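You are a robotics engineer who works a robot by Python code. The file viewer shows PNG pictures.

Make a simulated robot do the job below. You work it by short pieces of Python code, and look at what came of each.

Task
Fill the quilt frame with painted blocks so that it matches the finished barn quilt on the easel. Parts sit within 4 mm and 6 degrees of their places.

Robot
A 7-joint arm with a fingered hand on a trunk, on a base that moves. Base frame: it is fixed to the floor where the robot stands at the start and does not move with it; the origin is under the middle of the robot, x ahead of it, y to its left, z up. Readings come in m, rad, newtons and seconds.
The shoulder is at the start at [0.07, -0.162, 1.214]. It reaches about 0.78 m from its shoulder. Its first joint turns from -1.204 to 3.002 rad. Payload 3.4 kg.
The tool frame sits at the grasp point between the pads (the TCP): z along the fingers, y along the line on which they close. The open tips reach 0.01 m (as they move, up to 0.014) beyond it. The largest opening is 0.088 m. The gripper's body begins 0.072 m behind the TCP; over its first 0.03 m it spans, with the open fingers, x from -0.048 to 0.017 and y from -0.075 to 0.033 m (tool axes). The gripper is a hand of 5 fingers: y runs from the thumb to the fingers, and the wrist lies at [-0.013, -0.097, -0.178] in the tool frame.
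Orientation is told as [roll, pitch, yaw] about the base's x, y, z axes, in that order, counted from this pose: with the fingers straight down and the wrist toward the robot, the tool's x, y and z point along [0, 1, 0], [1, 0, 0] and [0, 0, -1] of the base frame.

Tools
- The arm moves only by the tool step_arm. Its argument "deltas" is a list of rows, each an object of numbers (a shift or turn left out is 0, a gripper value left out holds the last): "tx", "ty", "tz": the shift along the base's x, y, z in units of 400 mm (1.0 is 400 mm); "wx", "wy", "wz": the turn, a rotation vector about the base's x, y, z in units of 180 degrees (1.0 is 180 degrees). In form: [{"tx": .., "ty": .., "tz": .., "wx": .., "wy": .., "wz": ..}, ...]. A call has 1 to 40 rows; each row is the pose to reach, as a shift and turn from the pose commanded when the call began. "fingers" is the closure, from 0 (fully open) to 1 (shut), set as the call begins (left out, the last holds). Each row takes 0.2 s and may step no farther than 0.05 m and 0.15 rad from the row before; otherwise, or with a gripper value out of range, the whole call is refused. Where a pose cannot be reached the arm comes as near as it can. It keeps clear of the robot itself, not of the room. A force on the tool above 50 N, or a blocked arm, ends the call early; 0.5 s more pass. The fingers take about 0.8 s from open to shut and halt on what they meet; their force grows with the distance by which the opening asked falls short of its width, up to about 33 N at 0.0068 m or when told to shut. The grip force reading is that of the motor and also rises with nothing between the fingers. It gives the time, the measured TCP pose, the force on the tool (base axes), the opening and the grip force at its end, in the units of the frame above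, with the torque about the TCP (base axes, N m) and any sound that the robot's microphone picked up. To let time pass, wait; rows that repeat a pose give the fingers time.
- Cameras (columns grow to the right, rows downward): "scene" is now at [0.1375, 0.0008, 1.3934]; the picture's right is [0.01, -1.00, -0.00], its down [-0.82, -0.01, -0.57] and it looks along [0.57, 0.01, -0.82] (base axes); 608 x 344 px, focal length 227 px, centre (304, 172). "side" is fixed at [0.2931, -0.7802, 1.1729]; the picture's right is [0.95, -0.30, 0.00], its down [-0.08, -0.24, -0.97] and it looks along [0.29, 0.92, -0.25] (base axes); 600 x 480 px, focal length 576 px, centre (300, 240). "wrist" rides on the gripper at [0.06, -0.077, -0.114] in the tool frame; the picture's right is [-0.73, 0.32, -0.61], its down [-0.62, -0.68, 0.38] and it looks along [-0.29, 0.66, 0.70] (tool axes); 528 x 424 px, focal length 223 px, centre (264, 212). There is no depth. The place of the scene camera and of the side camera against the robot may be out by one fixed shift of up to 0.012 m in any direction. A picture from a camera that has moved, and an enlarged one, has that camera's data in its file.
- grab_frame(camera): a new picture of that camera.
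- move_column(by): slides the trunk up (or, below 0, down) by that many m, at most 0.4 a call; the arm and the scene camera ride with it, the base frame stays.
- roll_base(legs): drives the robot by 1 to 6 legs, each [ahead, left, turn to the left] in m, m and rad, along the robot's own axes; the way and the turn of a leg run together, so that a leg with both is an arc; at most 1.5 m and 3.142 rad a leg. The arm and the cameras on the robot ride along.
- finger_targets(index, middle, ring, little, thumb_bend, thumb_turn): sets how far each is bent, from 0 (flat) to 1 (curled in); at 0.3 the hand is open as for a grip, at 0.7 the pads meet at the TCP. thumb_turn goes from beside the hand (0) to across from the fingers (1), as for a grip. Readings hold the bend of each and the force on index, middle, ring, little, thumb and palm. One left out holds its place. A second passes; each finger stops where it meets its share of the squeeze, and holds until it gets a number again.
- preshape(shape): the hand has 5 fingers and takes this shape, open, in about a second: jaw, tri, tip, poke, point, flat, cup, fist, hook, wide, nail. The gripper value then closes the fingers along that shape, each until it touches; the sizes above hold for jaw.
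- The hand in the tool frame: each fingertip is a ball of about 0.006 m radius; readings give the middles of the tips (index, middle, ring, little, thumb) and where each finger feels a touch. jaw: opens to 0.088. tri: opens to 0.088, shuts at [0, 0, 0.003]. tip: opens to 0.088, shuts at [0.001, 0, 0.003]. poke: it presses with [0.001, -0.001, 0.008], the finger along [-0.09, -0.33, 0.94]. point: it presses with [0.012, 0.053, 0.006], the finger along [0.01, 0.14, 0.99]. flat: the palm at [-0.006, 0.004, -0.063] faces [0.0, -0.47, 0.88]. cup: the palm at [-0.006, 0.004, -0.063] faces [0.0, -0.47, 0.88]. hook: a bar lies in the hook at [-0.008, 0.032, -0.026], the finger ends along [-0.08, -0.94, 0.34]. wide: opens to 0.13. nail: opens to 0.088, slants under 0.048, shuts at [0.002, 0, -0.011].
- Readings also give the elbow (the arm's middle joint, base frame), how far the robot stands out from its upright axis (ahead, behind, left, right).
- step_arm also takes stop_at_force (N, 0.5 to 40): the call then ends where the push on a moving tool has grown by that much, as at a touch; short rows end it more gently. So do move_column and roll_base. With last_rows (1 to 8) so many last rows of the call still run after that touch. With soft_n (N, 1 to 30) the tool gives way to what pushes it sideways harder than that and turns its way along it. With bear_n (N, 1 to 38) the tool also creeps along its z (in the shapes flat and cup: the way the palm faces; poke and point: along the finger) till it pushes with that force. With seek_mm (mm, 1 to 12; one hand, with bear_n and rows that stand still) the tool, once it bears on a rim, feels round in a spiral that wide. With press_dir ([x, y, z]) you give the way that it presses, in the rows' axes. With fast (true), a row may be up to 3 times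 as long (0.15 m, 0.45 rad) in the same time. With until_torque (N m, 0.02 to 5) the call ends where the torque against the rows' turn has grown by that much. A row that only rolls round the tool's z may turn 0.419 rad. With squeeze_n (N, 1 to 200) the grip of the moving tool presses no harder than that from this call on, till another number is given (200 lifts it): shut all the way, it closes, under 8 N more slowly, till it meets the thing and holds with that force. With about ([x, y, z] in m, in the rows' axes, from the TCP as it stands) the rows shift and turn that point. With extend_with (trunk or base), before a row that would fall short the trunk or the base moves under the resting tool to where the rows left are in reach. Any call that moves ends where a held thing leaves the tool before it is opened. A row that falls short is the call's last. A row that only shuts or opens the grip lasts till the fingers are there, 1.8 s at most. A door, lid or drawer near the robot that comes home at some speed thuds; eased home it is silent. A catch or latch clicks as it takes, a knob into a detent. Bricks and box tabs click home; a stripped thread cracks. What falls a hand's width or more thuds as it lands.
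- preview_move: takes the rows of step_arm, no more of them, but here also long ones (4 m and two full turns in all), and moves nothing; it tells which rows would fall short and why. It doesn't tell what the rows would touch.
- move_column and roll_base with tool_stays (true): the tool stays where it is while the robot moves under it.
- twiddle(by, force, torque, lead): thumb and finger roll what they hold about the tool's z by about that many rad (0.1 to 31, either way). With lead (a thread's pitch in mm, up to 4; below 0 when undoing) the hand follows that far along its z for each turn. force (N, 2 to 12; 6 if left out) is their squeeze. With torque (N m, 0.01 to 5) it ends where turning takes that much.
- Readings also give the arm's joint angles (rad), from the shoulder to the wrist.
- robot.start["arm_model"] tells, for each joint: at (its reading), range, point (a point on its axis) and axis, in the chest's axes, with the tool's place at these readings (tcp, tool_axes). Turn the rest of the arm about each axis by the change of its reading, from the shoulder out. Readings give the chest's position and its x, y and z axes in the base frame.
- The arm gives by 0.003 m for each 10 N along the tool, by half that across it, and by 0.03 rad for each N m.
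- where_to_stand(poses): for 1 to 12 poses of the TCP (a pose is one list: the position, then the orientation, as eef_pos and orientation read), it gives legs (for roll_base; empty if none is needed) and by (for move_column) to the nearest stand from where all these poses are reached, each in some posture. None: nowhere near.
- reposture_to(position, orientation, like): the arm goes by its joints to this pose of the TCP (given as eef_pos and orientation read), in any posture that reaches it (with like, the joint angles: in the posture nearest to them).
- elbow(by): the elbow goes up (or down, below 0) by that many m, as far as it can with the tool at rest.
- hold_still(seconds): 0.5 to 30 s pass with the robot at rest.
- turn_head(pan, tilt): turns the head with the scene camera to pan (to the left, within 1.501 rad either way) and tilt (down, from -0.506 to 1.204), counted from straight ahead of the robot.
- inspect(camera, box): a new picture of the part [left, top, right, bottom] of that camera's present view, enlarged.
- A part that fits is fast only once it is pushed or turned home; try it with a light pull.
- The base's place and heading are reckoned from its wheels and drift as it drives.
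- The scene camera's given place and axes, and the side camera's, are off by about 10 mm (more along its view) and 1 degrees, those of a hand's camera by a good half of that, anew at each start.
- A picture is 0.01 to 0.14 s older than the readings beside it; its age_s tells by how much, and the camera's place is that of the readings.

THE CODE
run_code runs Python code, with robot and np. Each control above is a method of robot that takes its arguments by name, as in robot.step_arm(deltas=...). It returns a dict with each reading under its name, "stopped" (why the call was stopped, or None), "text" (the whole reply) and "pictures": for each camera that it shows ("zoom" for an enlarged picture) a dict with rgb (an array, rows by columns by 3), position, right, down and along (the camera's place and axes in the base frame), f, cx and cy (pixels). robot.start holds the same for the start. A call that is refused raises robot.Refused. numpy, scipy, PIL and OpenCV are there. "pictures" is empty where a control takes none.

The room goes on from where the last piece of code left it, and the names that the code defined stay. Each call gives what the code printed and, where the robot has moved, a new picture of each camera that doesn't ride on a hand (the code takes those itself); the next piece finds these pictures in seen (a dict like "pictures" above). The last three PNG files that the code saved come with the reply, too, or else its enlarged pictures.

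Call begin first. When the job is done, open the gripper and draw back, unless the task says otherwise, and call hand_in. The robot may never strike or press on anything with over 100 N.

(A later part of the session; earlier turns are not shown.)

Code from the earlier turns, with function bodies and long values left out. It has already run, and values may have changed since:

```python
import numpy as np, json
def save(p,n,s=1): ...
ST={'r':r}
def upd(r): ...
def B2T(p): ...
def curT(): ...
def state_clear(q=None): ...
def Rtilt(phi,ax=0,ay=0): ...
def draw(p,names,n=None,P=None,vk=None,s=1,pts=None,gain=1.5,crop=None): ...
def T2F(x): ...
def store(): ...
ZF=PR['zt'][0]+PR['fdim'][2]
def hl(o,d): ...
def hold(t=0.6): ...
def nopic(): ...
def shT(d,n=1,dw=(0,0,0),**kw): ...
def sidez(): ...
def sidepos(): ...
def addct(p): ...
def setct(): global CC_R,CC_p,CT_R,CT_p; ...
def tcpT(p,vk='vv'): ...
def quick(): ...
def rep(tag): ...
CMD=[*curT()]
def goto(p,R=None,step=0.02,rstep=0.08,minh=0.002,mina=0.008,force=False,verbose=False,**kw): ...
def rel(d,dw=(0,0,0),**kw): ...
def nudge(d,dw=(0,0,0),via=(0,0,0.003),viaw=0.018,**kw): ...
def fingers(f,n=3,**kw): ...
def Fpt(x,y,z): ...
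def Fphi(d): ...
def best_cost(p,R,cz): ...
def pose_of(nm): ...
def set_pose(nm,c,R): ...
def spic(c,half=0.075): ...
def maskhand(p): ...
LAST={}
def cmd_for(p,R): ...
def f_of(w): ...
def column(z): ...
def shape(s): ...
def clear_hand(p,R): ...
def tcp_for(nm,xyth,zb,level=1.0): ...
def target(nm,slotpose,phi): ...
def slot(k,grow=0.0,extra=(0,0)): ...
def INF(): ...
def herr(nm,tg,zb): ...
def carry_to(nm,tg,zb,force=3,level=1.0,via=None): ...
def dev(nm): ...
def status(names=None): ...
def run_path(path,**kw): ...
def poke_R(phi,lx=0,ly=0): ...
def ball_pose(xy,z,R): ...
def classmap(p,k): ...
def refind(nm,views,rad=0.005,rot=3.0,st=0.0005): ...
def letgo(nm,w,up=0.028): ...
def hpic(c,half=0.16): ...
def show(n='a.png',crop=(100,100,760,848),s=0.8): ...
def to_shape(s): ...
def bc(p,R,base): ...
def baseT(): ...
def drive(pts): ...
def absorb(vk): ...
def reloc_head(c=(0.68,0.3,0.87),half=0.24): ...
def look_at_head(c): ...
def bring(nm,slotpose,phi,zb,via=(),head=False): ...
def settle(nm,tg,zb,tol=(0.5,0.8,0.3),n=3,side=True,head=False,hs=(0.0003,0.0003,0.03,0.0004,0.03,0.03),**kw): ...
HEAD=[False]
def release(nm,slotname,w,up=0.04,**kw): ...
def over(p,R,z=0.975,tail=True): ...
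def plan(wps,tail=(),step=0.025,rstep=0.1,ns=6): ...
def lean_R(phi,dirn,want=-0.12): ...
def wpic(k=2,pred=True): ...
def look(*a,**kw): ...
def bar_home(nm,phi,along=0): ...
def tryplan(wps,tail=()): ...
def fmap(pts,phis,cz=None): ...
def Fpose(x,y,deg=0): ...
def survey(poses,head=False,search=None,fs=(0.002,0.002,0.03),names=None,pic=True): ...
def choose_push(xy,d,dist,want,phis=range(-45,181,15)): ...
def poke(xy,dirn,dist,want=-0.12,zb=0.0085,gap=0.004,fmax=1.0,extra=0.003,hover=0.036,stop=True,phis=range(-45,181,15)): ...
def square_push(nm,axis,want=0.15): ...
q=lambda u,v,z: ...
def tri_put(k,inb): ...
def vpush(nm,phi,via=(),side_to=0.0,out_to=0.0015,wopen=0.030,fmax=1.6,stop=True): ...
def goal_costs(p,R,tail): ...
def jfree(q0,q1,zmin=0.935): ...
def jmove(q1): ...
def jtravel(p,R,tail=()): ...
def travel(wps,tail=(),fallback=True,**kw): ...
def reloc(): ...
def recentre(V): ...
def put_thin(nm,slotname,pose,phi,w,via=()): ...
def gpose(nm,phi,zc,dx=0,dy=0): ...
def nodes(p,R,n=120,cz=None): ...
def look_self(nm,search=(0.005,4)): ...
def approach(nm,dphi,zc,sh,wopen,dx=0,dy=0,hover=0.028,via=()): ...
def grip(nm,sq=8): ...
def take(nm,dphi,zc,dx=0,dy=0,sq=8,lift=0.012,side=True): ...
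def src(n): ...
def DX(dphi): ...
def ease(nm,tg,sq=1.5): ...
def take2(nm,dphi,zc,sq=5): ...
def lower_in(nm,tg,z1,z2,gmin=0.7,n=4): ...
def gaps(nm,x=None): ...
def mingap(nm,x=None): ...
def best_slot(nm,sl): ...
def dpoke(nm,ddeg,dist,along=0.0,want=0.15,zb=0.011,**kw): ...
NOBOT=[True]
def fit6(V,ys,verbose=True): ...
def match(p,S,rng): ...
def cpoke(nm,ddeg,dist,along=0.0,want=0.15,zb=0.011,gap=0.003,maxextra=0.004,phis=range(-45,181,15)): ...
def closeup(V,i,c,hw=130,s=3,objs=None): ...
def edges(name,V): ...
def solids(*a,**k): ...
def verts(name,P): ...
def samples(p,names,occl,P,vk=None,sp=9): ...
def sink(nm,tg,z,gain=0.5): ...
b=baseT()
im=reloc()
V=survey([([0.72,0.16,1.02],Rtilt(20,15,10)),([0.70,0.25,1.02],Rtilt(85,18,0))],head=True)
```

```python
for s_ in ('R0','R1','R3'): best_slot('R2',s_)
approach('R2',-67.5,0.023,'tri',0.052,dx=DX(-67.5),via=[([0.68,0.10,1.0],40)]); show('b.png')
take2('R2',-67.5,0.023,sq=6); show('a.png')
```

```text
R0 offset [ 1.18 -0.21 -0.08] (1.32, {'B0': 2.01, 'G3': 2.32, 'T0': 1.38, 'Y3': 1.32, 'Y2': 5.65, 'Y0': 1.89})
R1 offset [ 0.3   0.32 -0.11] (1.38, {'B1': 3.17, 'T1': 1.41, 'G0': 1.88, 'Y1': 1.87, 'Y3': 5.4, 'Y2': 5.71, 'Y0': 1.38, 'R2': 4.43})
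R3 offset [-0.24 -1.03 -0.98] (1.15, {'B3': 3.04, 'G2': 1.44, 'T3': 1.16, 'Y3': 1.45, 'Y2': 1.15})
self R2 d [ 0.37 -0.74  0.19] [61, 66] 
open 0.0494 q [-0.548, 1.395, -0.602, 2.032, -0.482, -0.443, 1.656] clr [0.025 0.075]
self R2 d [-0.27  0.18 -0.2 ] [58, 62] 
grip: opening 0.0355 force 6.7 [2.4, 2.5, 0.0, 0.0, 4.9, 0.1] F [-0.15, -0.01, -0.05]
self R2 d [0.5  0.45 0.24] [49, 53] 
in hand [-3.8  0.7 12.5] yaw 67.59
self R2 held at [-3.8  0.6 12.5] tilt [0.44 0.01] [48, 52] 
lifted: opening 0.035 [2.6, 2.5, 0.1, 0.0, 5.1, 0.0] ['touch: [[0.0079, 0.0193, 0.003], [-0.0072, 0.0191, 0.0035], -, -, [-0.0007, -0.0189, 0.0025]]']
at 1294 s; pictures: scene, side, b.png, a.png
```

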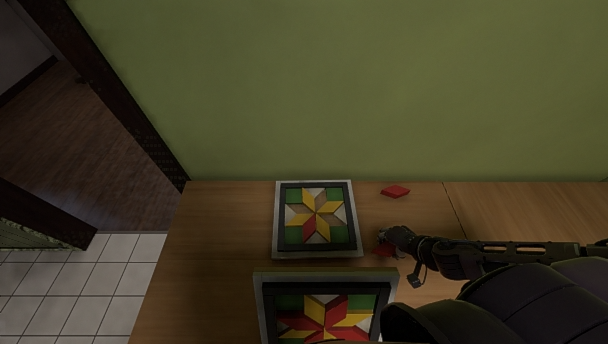

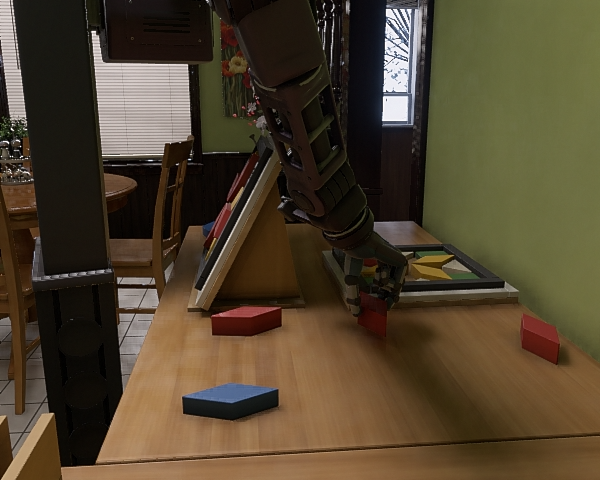

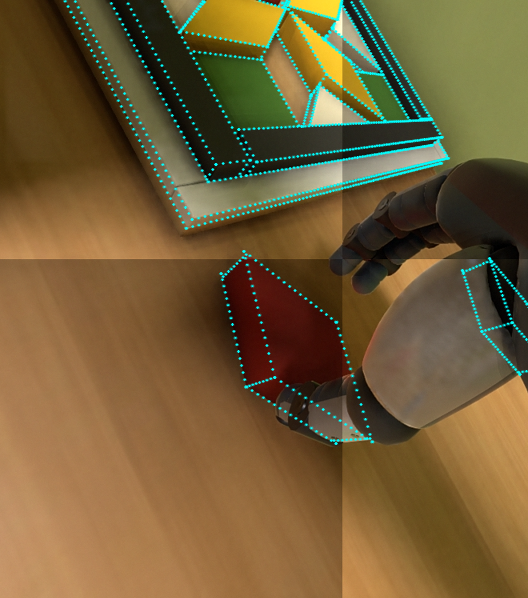

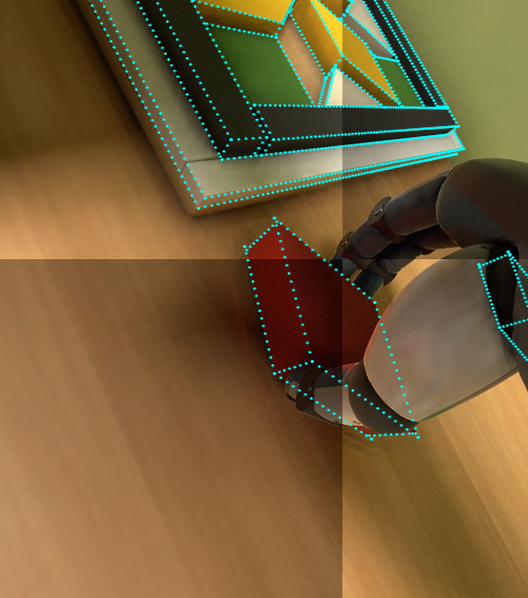

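```python
rel([0,0,0.04]); goto([0.64,0.0,0.995])
sp=best_slot('R2','R3')
tg=bring('R2',sp,2,ZF+0.026,via=[([0.69,0.06,0.995],10)],head=True)
assert not LAST['bad']
def align(nm,tg,z=0.0225,n=6,gmin=0.8):
    for i in range(n):
        e=herr(nm,tg,ZF+z); g=mingap(nm)[0]
        if i and g>gmin and abs(e[2])<1.2 and max(abs(e[4:]))<0.8 and np.hypot(*e[:2])<0.9: return True
        if not settle(nm,tg,ZF+z,n=1,head=HEAD[0]): return False
    return False
ok=align('R2',tg); print(ok,mingap('R2')); show('a.png')
```

```text
R3 offset [-0.24 -1.03 -0.98] (1.15, {'B3': 3.04, 'G2': 1.44, 'T3': 1.16, 'Y3': 1.45, 'Y2': 1.15})
at [0.683  0.1614 0.9259] phi 0.1 q [1.169, 0.848, -2.18, 2.04, 0.14, -1.246, 2.133] clr [0.05  0.045] chz 1.371
look: off [-0.3 -0.6  0.2] rot [ 0.17  0.14 -0.28] sd [0.04 0.03 0.06] inl [753 996] F [87, 87] | held R2 at [-4.2  0.1 12.6] slip [-0.43 -0.49  0.1 ] [ 0.83  0.43 -0.29] tilt [0.6  0.97] [108, 122]
hover err [-0.86 -1.01  0.06 -0.    0.6   0.97]
  R2 z22.5 err [ 0.48  0.62  0.96 -1.88  0.75 -0.84] inhand [-3.8 -0.1 12.6] F [-0.1, -0.4, -0.5] ff [2.7 2.  4.8] fit [111, 124] [45, 45]
POOR FIT look: off [ 0.3 -0.6  0.6] rot [-0.02  0.23 -0.16] sd [0.04 0.03 0.06] inl [677 961] F [46, 46] | held R2 at [-4.1  0.  12.3] slip [-0.24  0.18 -0.32] [ 0.71  0.3  -1.34] tilt [0.08 1.03] [102, 120]
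  R2 z22.5 err [ 0.1  -0.5  -0.19  1.45  0.08  1.03] inhand [-4.1  0.  12.3] F [-0.4, -0.2, -1.5] ff [2.7 2.7 5.4] fit [102, 120] [46, 46]
False (0.42, {'B3': 2.08, 'G2': 2.29, 'T3': 0.42, 'Y3': 2.0, 'Y2': 0.44, 'R2': 5.24})
at 1305 s; pictures: scene, side, a.png
```

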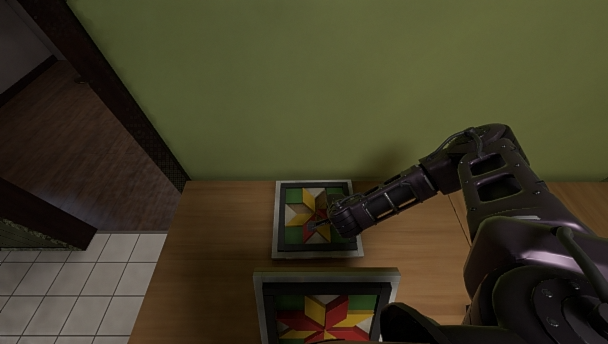

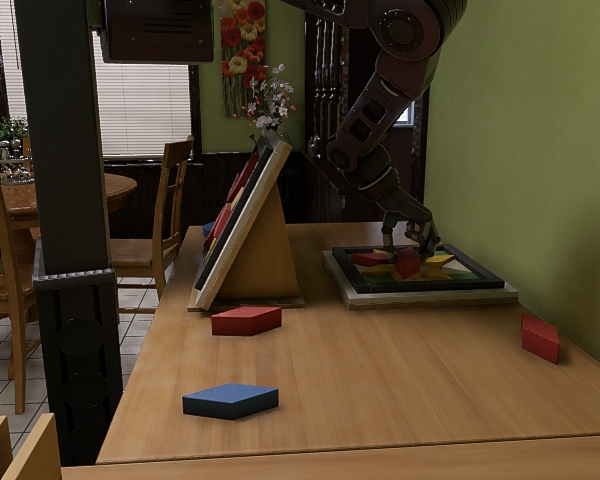

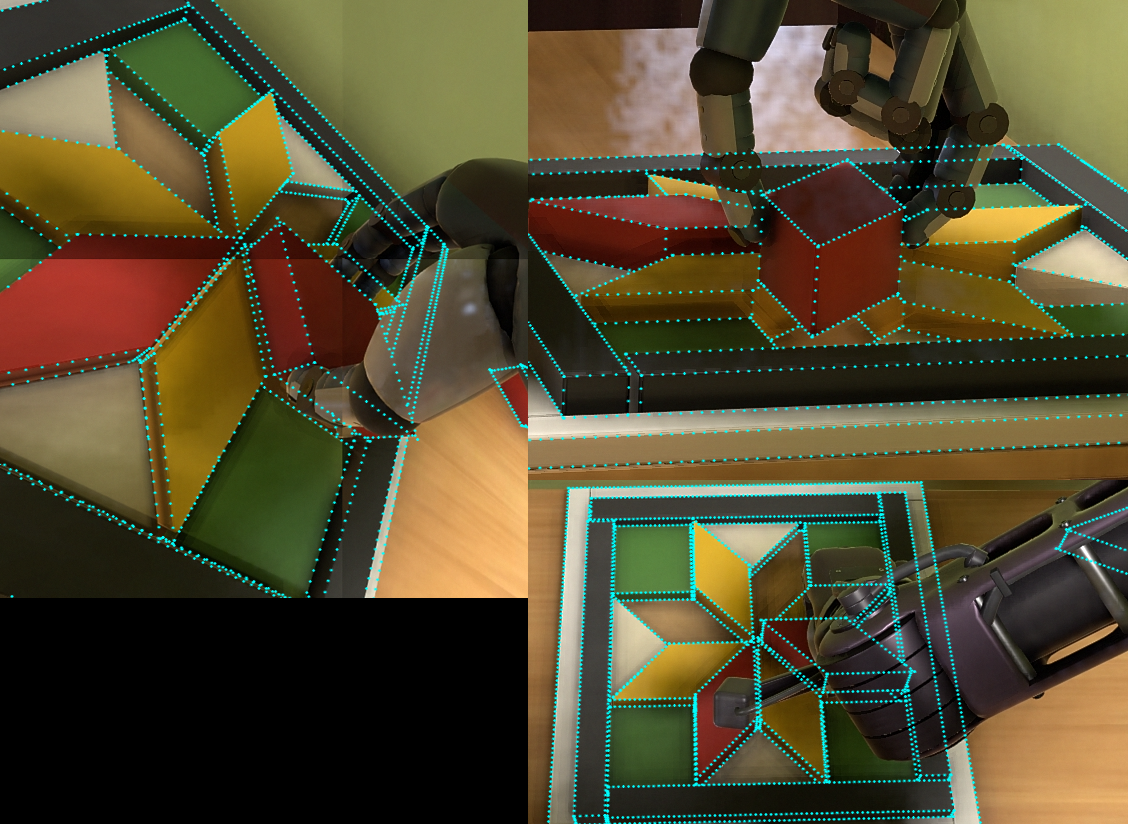

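```python
print(LAST['res']['st'])
VV=LAST['V']; c=pose_of('R2')[0]
a=closeup(VV,0,c+[-0.02,0.02,0],170,2.5); b=draw(VV[1][0],['R2'],vk='vsd',crop=(190,130,420,350),s=4)
save(a,'a.png'); save(b,'b.png')
def resprint(res,names=None):
  for S in res['D']:
    for s in S:
        if names and s['nm'] not in names: continue
        for ab in sorted(set(zip(s['A'],s['B']))):
            m=(s['A']==ab[0])&(s['B']==ab[1]); print(s['nm'],[int(v) for v in ab],np.round(s['r'][m],1).tolist(),np.round(s['nr'][m][0],1))
    print()
resprint(LAST['r2']); resprint(LAST['res'],['Y3','R4','T1'])
```

```text
{'F': [46, 46], 'B1': [27, 28], 'B2': [58, 71], 'B3': [86, 87], 'B4': [46, 75], 'Y1': [55, 77], 'Y2': [2, 5], 'Y3': [57, 90], 'R1': [8, 10], 'G1': [38, 57], 'G2': [12, 12], 'G3': [41, 56], 'T4': [40, 42], 'T1': [10, 96], 'T3': [25, 26], 'Y4': [26, 48], 'R4': [82, 109], 'G4': [18, 26]}
R2 [0, 1] [1.4, -1.0, 1.2, 1.3, 1.3, 1.6, 0.5, 0.1, 0.4, -0.2, 1.7, 0.3, 0.2, 0.6, 0.3, 0.6, 0.6, 0.6] [-1.   0.2]
R2 [1, 5] [-1.4, -0.3] [-0.3 -1. ]
R2 [3, 0] [0.8, -0.1, 0.9, 0.8, 0.7, 0.9, 0.9, 0.7, 0.8] [ 0.7 -0.8]
R2 [4, 5] [0.3, 0.2, 0.2, 0.2, 0.2, 0.1, -0.0, 0.1, 0.0, 0.1, -0.0, 0.1, 0.0, 0.0, 0.0, -0.0, 0.0, 0.0] [-1.   0.2]
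R2 [5, 6] [0.6, 1.9] [-0.6  0.8]
R2 [8, 10] [-0.3, -0.1, -0.2, -0.2, 0.0] [-0.7 -0.8]

R2 [0, 1] [0.0, -0.1, -0.2, -0.1, -0.1, -0.1, 0.3, 0.3, 0.8] [-0.4 -0.9]
R2 [1, 2] [0.7, 1.4, 1.6, 1.6, 2.0, 0.2] [-0.7  0.7]
R2 [1, 5] [-0.8, 0.5, 1.0, 0.5, 0.8] [-1.  -0.1]
R2 [2, 3] [1.6, 1.3, 1.6, 1.9, 0.4, 1.6, 1.2] [0.4 0.9]
R2 [3, 0] [0.2, -0.0, 0.0, 0.1] [ 0.6 -0.8]
R2 [3, 7] [-0.8, -0.2, -0.6, -0.6, -0.6, -0.6] [-1.  -0.1]
R2 [5, 6] [0.0, -0.2, -0.3, 0.1, 0.0, 0.2, 0.2, 0.1] [-0.7  0.7]
R2 [6, 7] [-0.3, -0.3, -0.2, -0.1, 0.0, -0.0, -0.0, -0.0, -0.1, -0.2] [0.5 0.9]

R2 [0, 1] [0.0, -0.3, 0.0] [-0.6  0.8]
R2 [3, 0] [0.6, 0.5, 0.3] [-0. -1.]
R2 [4, 5] [0.4, 0.6, 0.1] [-0.6  0.8]
R2 [8, 10] [0.4, 0.2] [-1.  -0.1]

Y3 [0, 1] [0.8, 0.5, 0.4, 0.3, 0.3, 0.4, 0.3, 0.2, 0.2, 0.3, 0.1, 0.1, -0.0, 2.0, -0.0, -0.0, -0.1, -0.1] [-0.8 -0.6]
Y3 [1, 2] [2.9, -0.6, -0.9, -0.9, 2.7, 1.9, 0.9, 0.9, -0.7, 0.6, -0.8, 0.6, 2.6, 2.4, 0.1, 2.0, 2.5, 2.6, 2.7, 2.4, 0.6, -0.7, 0.0, -0.1, 1.3, 3.1] [-1.   0.1]
Y3 [1, 5] [-0.6, -0.1] [-0.6 -0.8]
Y3 [2, 3] [2.5, 2.4, 2.4, 0.2, 0.3, 0.3, 0.3, 2.3, 0.2, 2.3, 0.3, 0.1, 0.2, 0.1, 2.4, 2.4, 2.4, 2.4, 2.2, 2.3, 2.3, 2.2, 2.3, 0.1, 0.2, 0.2] [0.9 0.5]
Y3 [3, 0] [1.1, 2.7, 3.0, 3.5, 0.5, 0.8, 0.7, 0.6, 0.8, 0.5, 0.8, 2.8, 1.0, 0.9, 3.0, 2.8, 1.0, 0.6] [ 1.  -0.2]
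T1 [0, 1] [2.2, 2.3, 2.4, 2.3, 2.2, 2.4, 2.4, 2.1, 2.2, 2.5, 2.2, 2.4, 2.4, 2.4, 2.1, 1.6, 2.2, 2.4, 2.1, 1.9, 1.6, 1.8, 1.8, 2.1, 2.3, 2.1, 2.1, 2.1, 1.9, 1.9, 1.6, 1.5, 1.5] [-0.2 -1. ]
T1 [1, 2] [3.4, 3.4, 2.1, -0.7, -0.7, -0.6, -0.7, -0.5, -0.6, 1.6, -0.5, 1.6, 2.0, 1.7, 1.8, 2.0, 1.8, 1.8, 1.7, 1.4, 1.5, 1.6, 1.6, 1.5, 1.5, 1.5, 1.6, 1.7, 1.6, 1.7, 1.5, 1.6, 1.7, 1.8, -0.4, 1.7, -0.3, -0.4, 1.7] [-0.4  0.9]
T1 [2, 0] [1.5, 2.7, 2.9, 2.7, 2.5, 2.5, 2.5, 2.5, 2.3, 2.5, 2.5, 2.4, 2.4, 2.4, 2.2, 2.1, 2.1, 2.0, 1.9, 1.6, 1.7, 2.1, 2.3, 2.4] [ 1.  -0.1]
R4 [0, 1] [0.1, 0.1, 0.2, 0.3, 0.3, 0.2, 0.1, 0.1, 0.2, 0.3, 0.3, 0.1, 0.1, 0.1, 0.2, 0.3, -0.1, -0.0, 0.0, 0.0, -0.4, -0.0] [ 0. -1.]
R4 [1, 2] [0.6, 0.5, -0.2, -0.6, -0.4, -0.1, -0.0, -0.4, -0.2, -0.3, -0.3, -0.0, -0.1, -0.2, 0.1, -0.2, -0.4, -0.1, 0.0, 0.1, -0.1, 0.1, 0.1, 0.0, 0.2, 0.2, 0.8, 0.2, 0.4] [-0.6 -0.8]
R4 [2, 3] [3.3, 3.3, 3.3, 3.5, 3.4, 3.5, 3.6, 0.9, 3.7, 1.1, 0.9, 1.1, 1.0, 1.0, 1.1, 0.9, 0.7, 2.6, 2.8, 2.8, 2.8, 2.8, 2.8, 2.9, 3.0, 3.0, 3.1, 3.2, 3.2, 3.3, 3.4, 3.4, 3.6, 3.6, 3.6, 3.6] [0.2 1. ]
R4 [3, 0] [-0.3, -0.3, -0.0, -0.2, -0.1, -0.4, -0.1, 0.1, 0.1, 0.2, 0.4, 0.7, 0.5, 0.6, 0.3, 0.9, 0.7, 0.6, 0.3] [0.8 0.6]
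R4 [3, 7] [-0.8, -0.9, -0.5] [-0.6 -0.8]
at 1305 s; pictures: a.png, b.png
```

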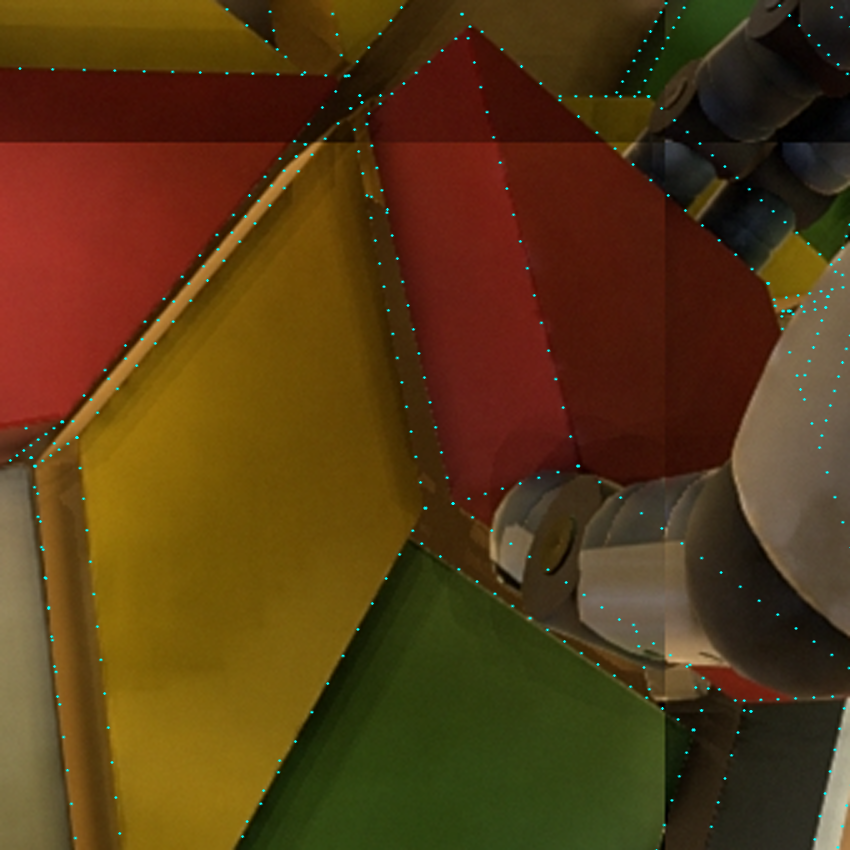

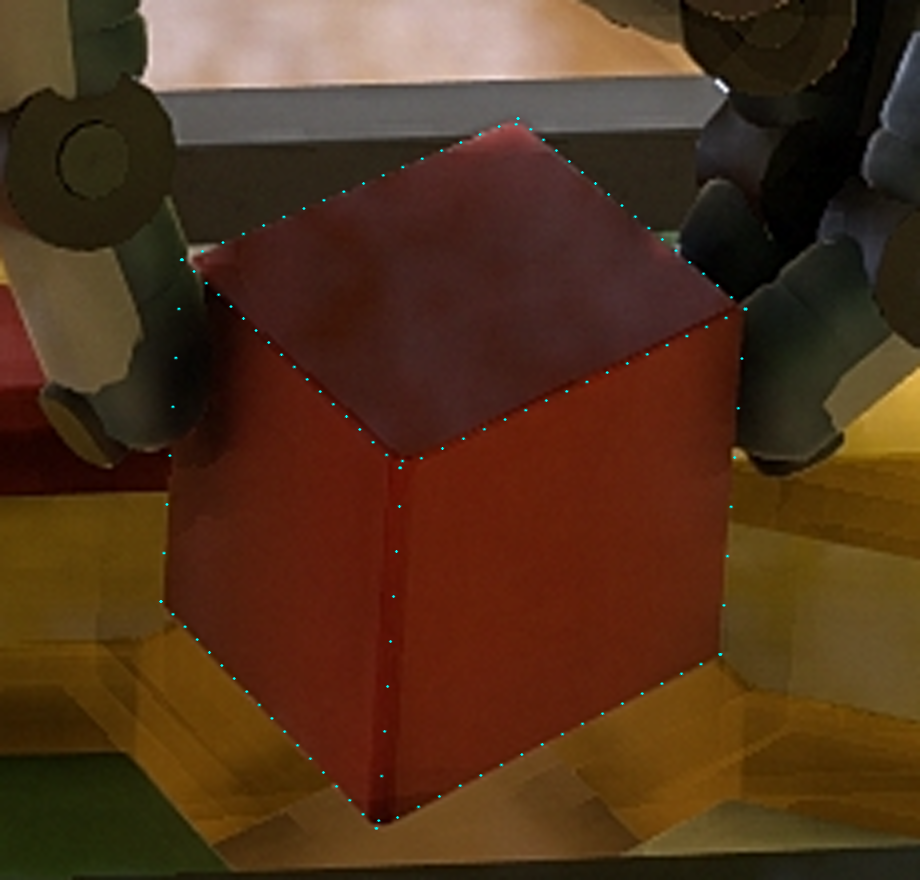

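```python
NOBOT[0]=False; HEAD[0]=False
for i in range(2):
    look(side=True); print(np.round(herr('R2',tg,ZF),2),mingap('R2'))
def align(nm,tg,z=0.0225,n=6,gmin=0.8):
    for i in range(n):
        e=herr(nm,tg,ZF+z); g=mingap(nm)[0]
        if i and g>gmin and abs(e[2])<1.2 and max(abs(e[4:]))<0.8 and np.hypot(*e[:2])<0.9: return True
        if not settle(nm,tg,ZF+z,n=1,hs=(0.0002,0.0002,0.004,0.0003,0.006,0.006)): return False
    return False
ok=align('R2',tg); print(ok,mingap('R2')); save(draw(LAST['s'],['R2'],vk='vsd',crop=(190,130,420,350),s=3),'b.png'); show('a.png')
```

```text
look: off [ 0.4 -0.6  0.5] rot [-0.01  0.22 -0.14] sd [0.03 0.03 0.05] inl [887 966] F [47, 47] | held R2 at [-4.1 -0.  12.2] slip [-0.05 -0.05 -0.09] [ 0.16  0.02 -0.05] tilt [0.1  1.18] [92, 109]
[ 0.13 -0.56 22.33  1.52  0.1   1.18] (0.31, {'B3': 2.0, 'G2': 2.3, 'T3': 0.31, 'Y3': 1.97, 'Y2': 0.45, 'R2': 5.24})
look: off [ 0.4 -0.6  0.5] rot [-0.02  0.22 -0.14] sd [0.03 0.03 0.05] inl [891 967] F [47, 47] | held R2 at [-4.2 -0.  12.2] slip [-0.03 -0.03  0.01] [ 0.1   0.04 -0.01] tilt [0.13 1.28] [96, 109]
[ 0.1  -0.59 22.34  1.53  0.13  1.28] (0.3, {'B3': 1.96, 'G2': 2.28, 'T3': 0.3, 'Y3': 1.99, 'Y2': 0.45, 'R2': 5.25})
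  R2 z22.5 err [0.27 0.06 0.03 0.29 0.13 0.02] inhand [-4.2 -0.  12.3] F [-0.4, 0.2, -0.2] ff [2.7 2.7 5.4] fit [96, 110] [45, 45]
True (1.05, {'B3': 3.0, 'G2': 1.94, 'T3': 1.05, 'Y3': 1.41, 'Y2': 1.07, 'R2': 5.92})
at 1306 s; pictures: scene, side, b.png, a.png
```

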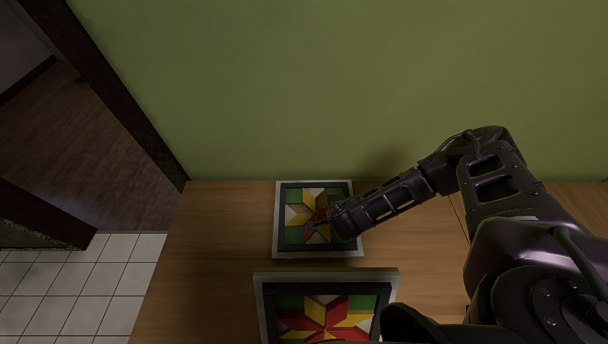

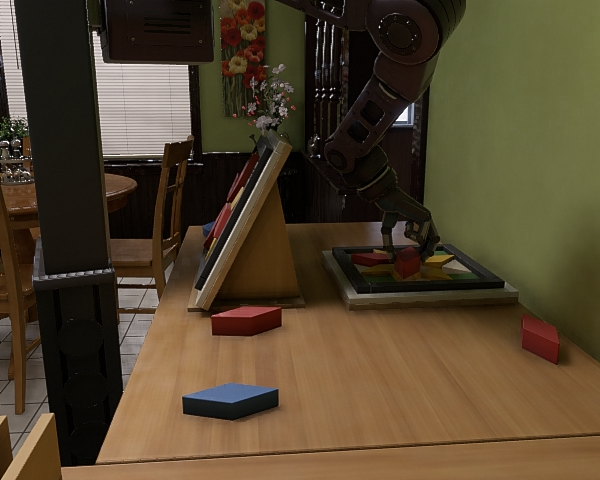

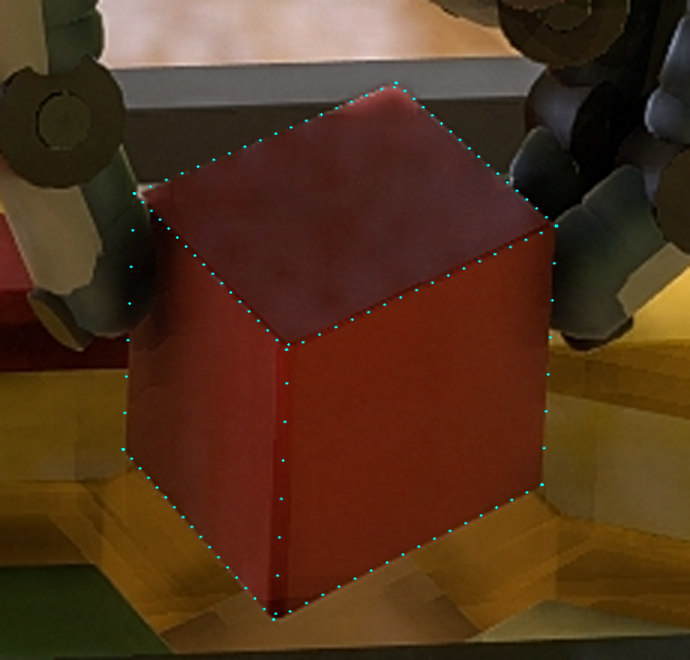

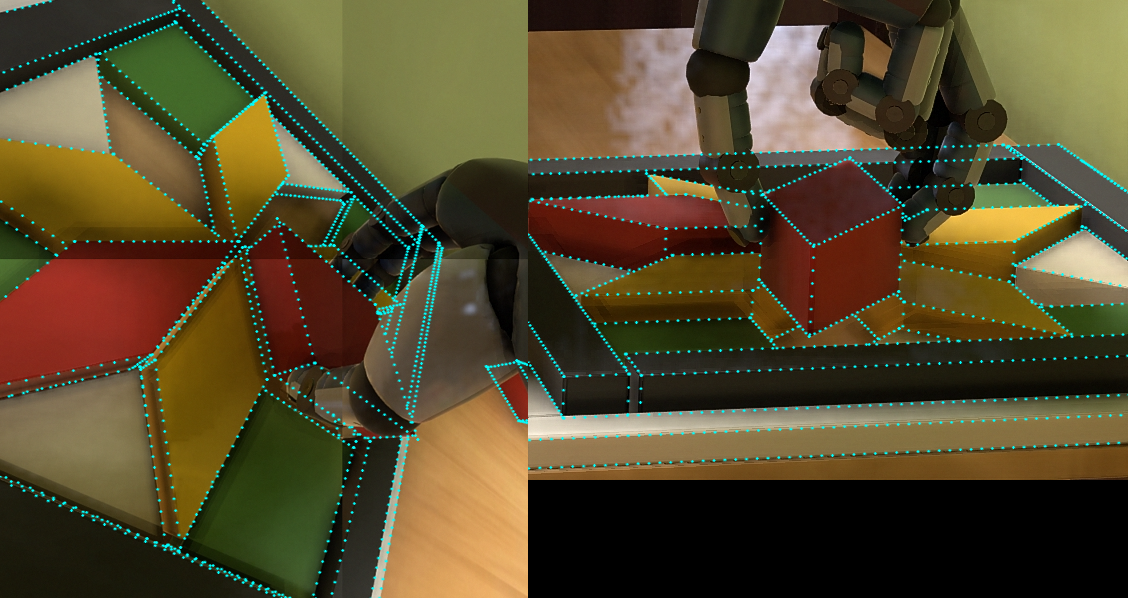

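```python
ok=sink('R2',tg,0.014)
if ok and mingap('R2')[0]>0.4: ok=sink('R2',tg,0.006)
print(ok); show('a.png')
```

```text
sink R2 [ 0.28 -0.21 13.58  0.23 -0.25  0.44] inhand [-4.1  0.  12.3] F [0.9, 0.1, -0.5] ff [2.7 2.8 5.4] [80, 87] (0.84, {'B3': 2.75, 'G2': 1.89, 'T3': 0.84, 'Y3': 1.35, 'Y2': 1.32})
  sink R2 [-0.24 -0.31  6.69  0.38 -0.43  0.22] inhand [-4.1 -0.3 11.8] F [-1.0, -1.1, -0.2] ff [2.6 2.7 5.4] [67, 69] (0.89, {'B3': 2.62, 'G2': 1.49, 'T3': 1.17, 'Y3': 2.0, 'Y2': 0.89, 'R2': 5.73})
True
at 1309 s; pictures: scene, side, a.png
```

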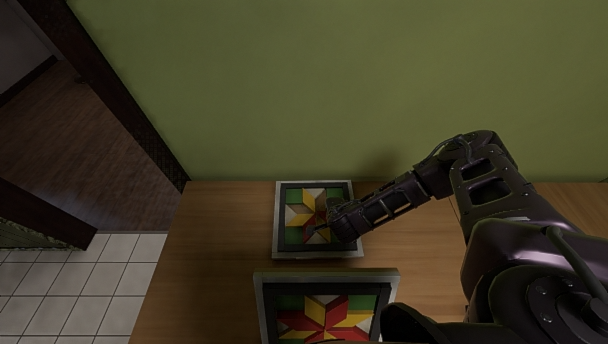

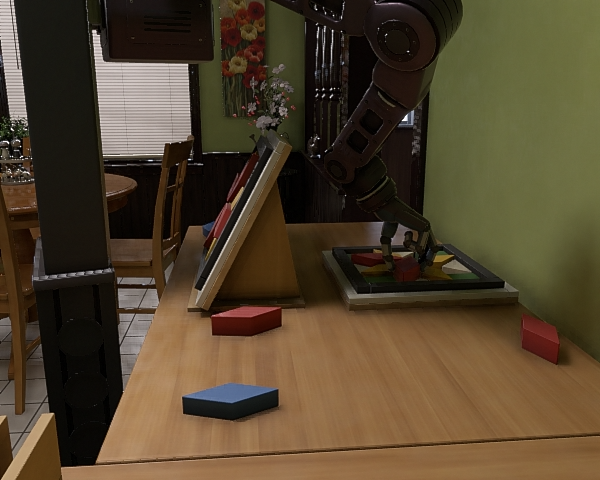

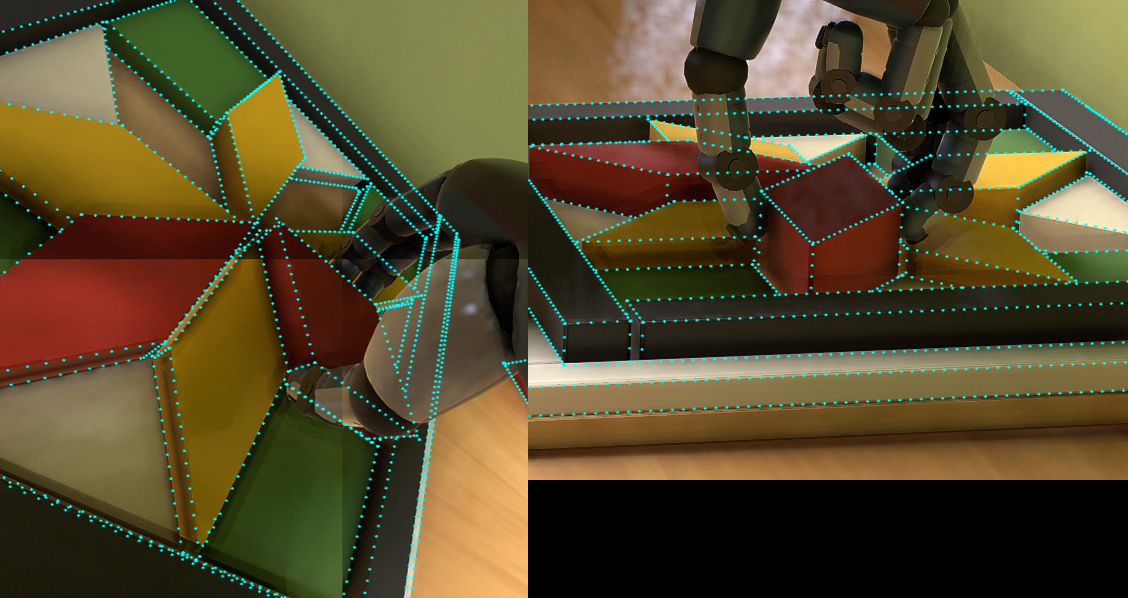

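```python
release('R2','R3',0.044,search=None); print(mingap('R2')); o=fit6(LAST['V'],['R2']); show('a.png')
NOBOT[0]=True
V=survey([([0.72,0.16,1.02],Rtilt(20,15,10))],head=True,pic=False); NOBOT[0]=False
approach('R1',-67.5,0.023,'tri',0.052,dx=DX(-67.5)); show('b.png')
```

```text
open 0.0424 [0.0, 0.0, 0.1, 0.0, 0.0, 0.0] [-1.0, 0.0, -0.4]
look: off [-0.6 -0.5  0. ] rot [0.17 0.26 0.21] sd [0.03 0.03 0.06] inl [1709 1876] F [171, 215] | R2 d [-0.53 -0.2   0.14] [79, 89]
R2->R3: out +1.51 side -1.02 yaw -0.46  |1.8|
(0.54, {'B3': 2.39, 'G2': 1.07, 'T3': 1.44, 'Y3': 2.64, 'Y2': 0.54, 'R2': 5.46})
R2 R3 dev [ 1.81 -1.26 -0.67] dz 0.46 tilt [-0.55 -0.26] [74, 90]
fit: n 3270 good 3257 inl 3019 rms 0.40
frame moved [ 0.04 -0.04  0.  ] views [[-0.6, -1.1, 0.3], [-0.6, -0.9, 1.3]]
B2->B2: out +1.02 side -0.26 yaw -0.01  |1.1|
B1->B3: out +0.80 side +0.75 yaw +0.13  |1.1|
B3->B0: out +0.30 side -0.93 yaw +0.00  |1.0|
B4->B1: out +0.72 side -0.29 yaw -0.01  |0.8|
G4->G1: out +1.45 side +1.55 yaw -0.00  |2.1|
T4->T1: out +1.49 side -0.63 yaw -0.13  |1.6|
G3->G0: out +1.35 side +1.53 yaw +0.13  |2.0|
G2->G3: out +1.52 side +0.94 yaw -0.04  |1.8|
G1->G2: out +1.84 side +1.64 yaw +0.20  |2.5|
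T3->T0: out +1.20 side +0.32 yaw -0.21  |1.2|
T1->T2: out +1.83 side -1.52 yaw +0.09  |2.4|
T2->T3: out +1.66 side -0.06 yaw -0.61  |1.7|
Y1->Y1: out +1.62 side +1.18 yaw +0.34  |2.0|
Y2->Y3: out +1.06 side +1.06 yaw -0.44  |1.5|
Y3->Y2: out +0.40 side +0.50 yaw -1.30  |0.6|
Y4->Y0: out +1.67 side +0.89 yaw -0.16  |1.9|
R4->R2: out +1.68 side -1.58 yaw -0.43  |2.3|
R2->R3: out +0.31 side -0.94 yaw -0.86  |1.0|
{'F': [577, 662], 'B2': [227, 243], 'B1': [257, 259], 'B3': [169, 171], 'B4': [343, 344], 'G4': [70, 82], 'T4': [92, 93], 'G3': [98, 108], 'G2': [46, 48], 'G1': [103, 111], 'T3': [60, 80], 'T1': [59, 74], 'T2': [54, 56], 'Y1': [98, 103], 'Y2': [110, 117], 'Y3': [126, 144], 'Y4': [124, 143], 'R4': [175, 182], 'R2': [154, 172]}
self R1 d [ 0.36 -0.29  0.04] [62, 66] 
open 0.0502 q [-0.044, 0.916, -0.11, 1.319, 1.152, -0.663, -0.325] clr [0.026 0.111]
at 1323 s; pictures: scene, side, a.png, b.png
```

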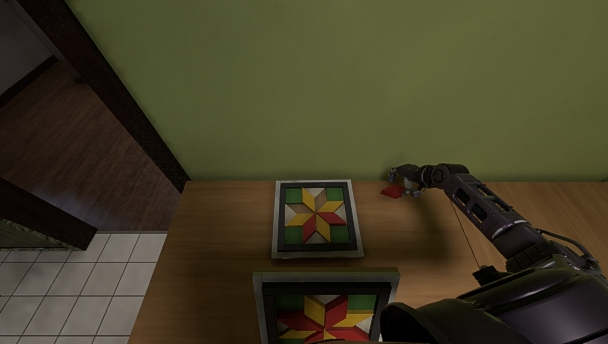

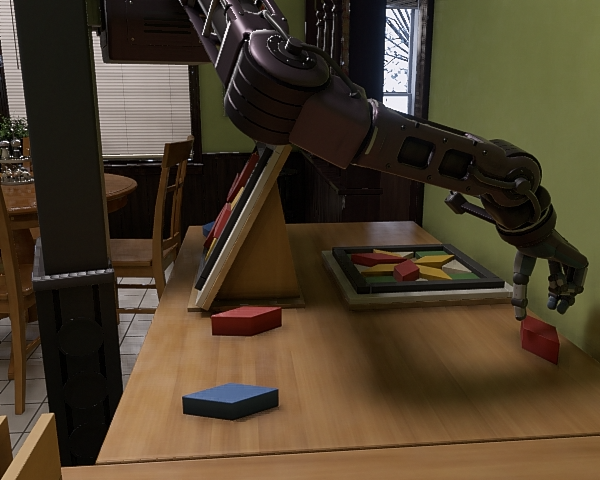

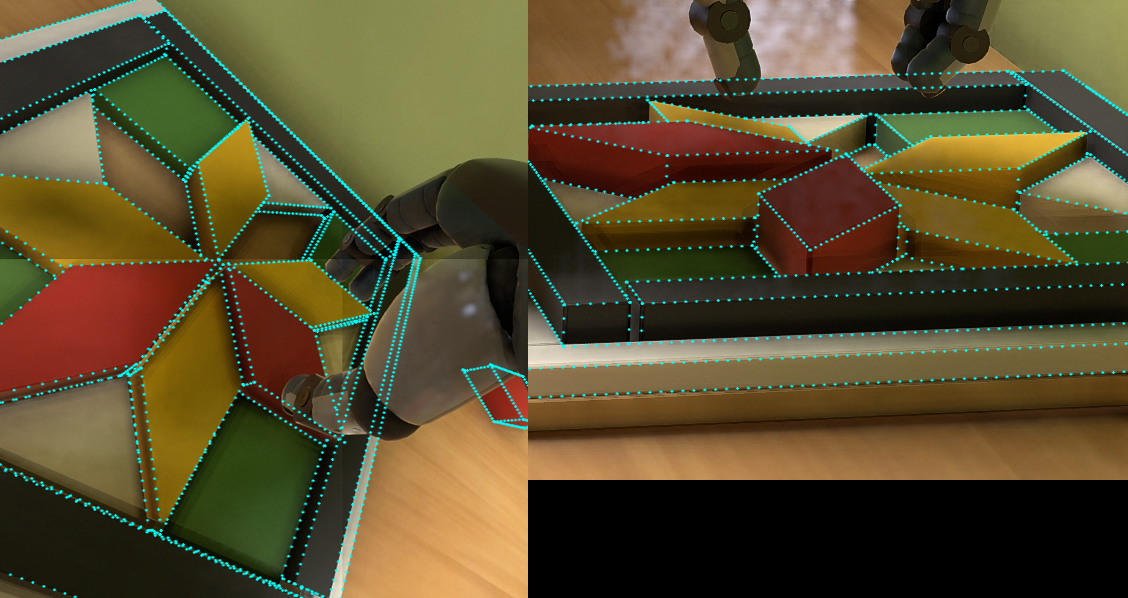

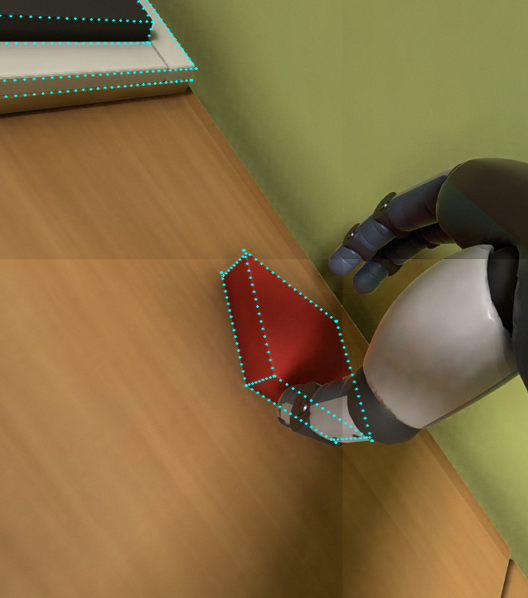

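```python
take2('R1',-67.5,0.023,sq=6); show('b.png')
rel([-0.004,0,0.03]); goto([0.765,-0.06,0.995])
sp=best_slot('R1','R1')+[-0.0002,-0.0005,0]
tg=bring('R1',sp,2,ZF+0.030,via=[([0.74,0.08,0.995],10)])
assert not LAST['bad']
look(side=True); ok=align('R1',tg); print(ok,mingap('R1')); show('a.png')
```

```text
self R1 d [0.58 0.24 0.04] [60, 64] 
grip: opening 0.0353 force 6.1 [2.8, 2.4, 0.0, 0.0, 5.2, 0.0] F [0.01, 0.55, -0.04]
self R1 d [ 0.84  0.43 -0.14] [50, 52] 
in hand [-3.9  0.9 12.5] yaw 67.21
self R1 held at [-3.9  1.  12.5] tilt [ 0.15 -0.31] [50, 52] 
lifted: opening 0.0353 [2.8, 2.4, 0.1, 0.0, 5.2, 0.0] ['touch: [[0.0069, 0.0189, 0.0019], [-0.0076, 0.0196, 0.0036], -, -, [0.0005, -0.0184, 0.0025]]']
R1 offset [ 0.24  0.36 -0.16] (1.42, {'B1': 3.18, 'T1': 1.42, 'G0': 1.84, 'Y1': 1.83, 'Y3': 5.64, 'Y2': 5.74, 'Y0': 1.43, 'R2': 4.45})
at [0.7197 0.2581 0.9309] phi 1.7 q [1.326, 0.503, -2.265, 1.82, 0.387, -1.178, 2.215] clr [0.09  0.085] chz 1.3722
look: off [ 0.8 -0.8  0.6] rot [0.13 0.3  0.17] sd [0.06 0.04 0.1 ] inl [579 648] F [53, 60] | held R1 at [-3.4  0.2 11.9] slip [ 0.5  -0.71 -0.54] [ 0.41  0.54 -0.25] tilt [0.65 0.72] [85, 106]
hover err [-0.02 -0.26  1.09  0.41  0.65  0.72]
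look: off [ 0.8 -0.8  0.5] rot [0.11 0.29 0.16] sd [0.06 0.04 0.09] inl [575 648] F [52, 60] | held R1 at [-3.4  0.2 11.9] slip [ 0.   -0.07 -0.05] [0.11 0.01 0.01] tilt [0.64 0.82] [92, 106]
  R1 z22.5 err [-0.34  0.31 -0.36 -0.31  0.34 -0.25] inhand [-3.4  0.3 11.9] F [0.1, 0.0, 0.0] ff [2.2 2.2 4.5] fit [81, 102] [50, 61]
True (1.06, {'B1': 3.45, 'T1': 1.14, 'G0': 2.13, 'Y1': 1.06, 'Y3': 5.86, 'Y2': 5.37, 'Y0': 1.64, 'R2': 3.67, 'R3': 5.79})
at 1339 s; pictures: scene, side, b.png, a.png
```

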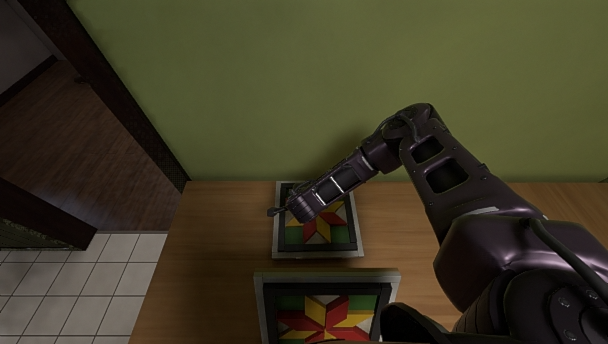

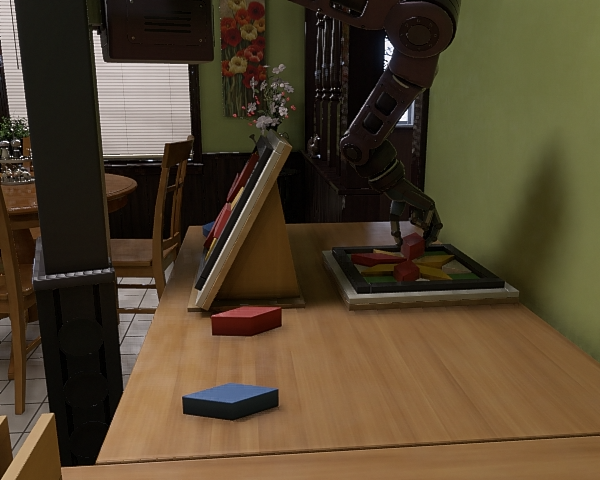

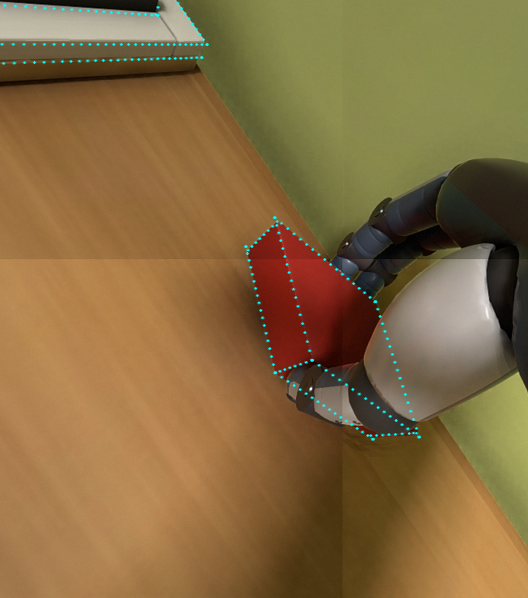

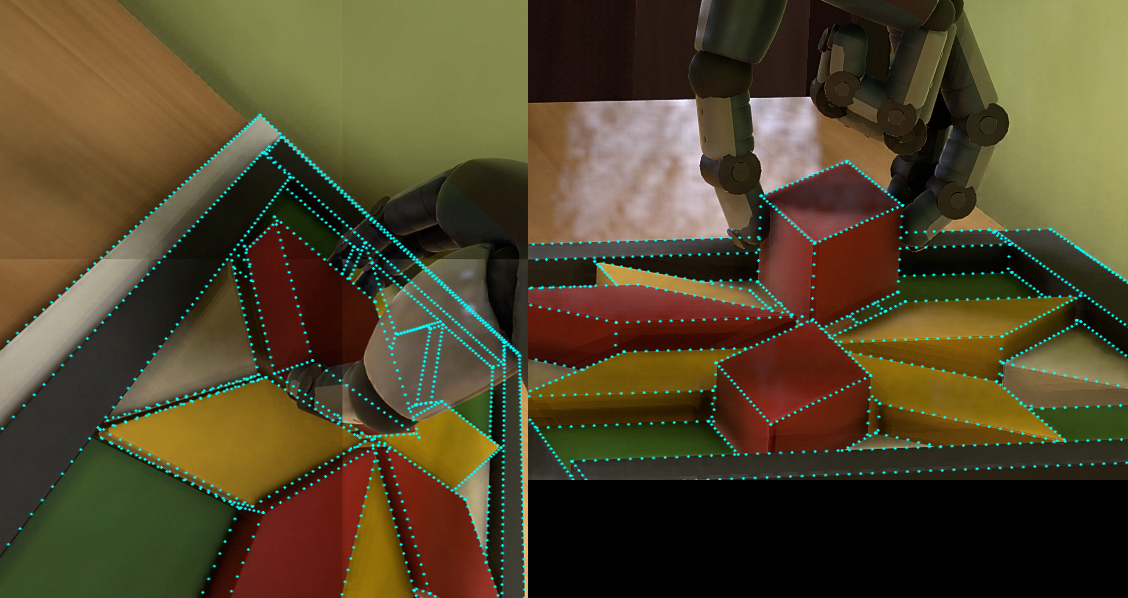

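```python
ok=sink('R1',tg,0.014)
if ok and mingap('R1')[0]>0.4: ok=sink('R1',tg,0.007) and herr('R1',tg,ZF)[2]<8.3
else: ok=False
print(ok); show('b.png')
if ok: release('R1','R1',0.044,search=None); print(mingap('R1')); o=fit6(LAST['V'],['R1']); show('a.png')
```

```text
sink R1 [-0.25 -0.5  14.2  -0.53 -0.99  0.81] inhand [-3.5  0.3 12.2] F [0.0, 0.1, -0.1] ff [2.7 2.5 5.3] [74, 85] (0.97, {'B1': 4.34, 'T1': 1.74, 'G0': 1.9, 'Y1': 0.97, 'Y3': 5.21, 'Y2': 4.66, 'Y0': 0.99, 'R2': 3.57, 'R3': 5.07})
  sink R1 [-0.49 -0.3   6.67 -0.88 -0.99  0.57] inhand [-3.6  0.3 12.2] F [-0.2, 0.4, 0.9] ff [2.7 2.6 6. ] [53, 59] (0.48, {'B1': 4.25, 'T1': 1.4, 'G0': 1.85, 'Y1': 0.48, 'Y3': 5.7, 'Y2': 4.76, 'Y0': 1.24, 'R2': 3.07, 'R3': 5.17})
True
open 0.0423 [0.0, 0.1, 0.0, 0.0, 0.0, 0.0] [0.5, 0.4, -0.7]
look: off [ 0.7 -1.1  1.1] rot [ 0.32 -0.03 -0.15] sd [0.06 0.05 0.1 ] inl [1343 1475] F [120, 161] | R1 d [-0.2   1.19  0.55] [81, 86]
R1->R1: out +0.77 side +0.62 yaw -0.49  |1.0|
(0.49, {'B1': 2.87, 'T1': 0.49, 'G0': 2.44, 'Y1': 0.72, 'Y2': 5.79, 'Y0': 2.28, 'R2': 3.32})
R1 R1 dev [ 0.69  0.6  -0.51] dz 0.02 tilt [-0.22 -0.16] [82, 85]
at 1345 s; pictures: scene, side, b.png, a.png
```

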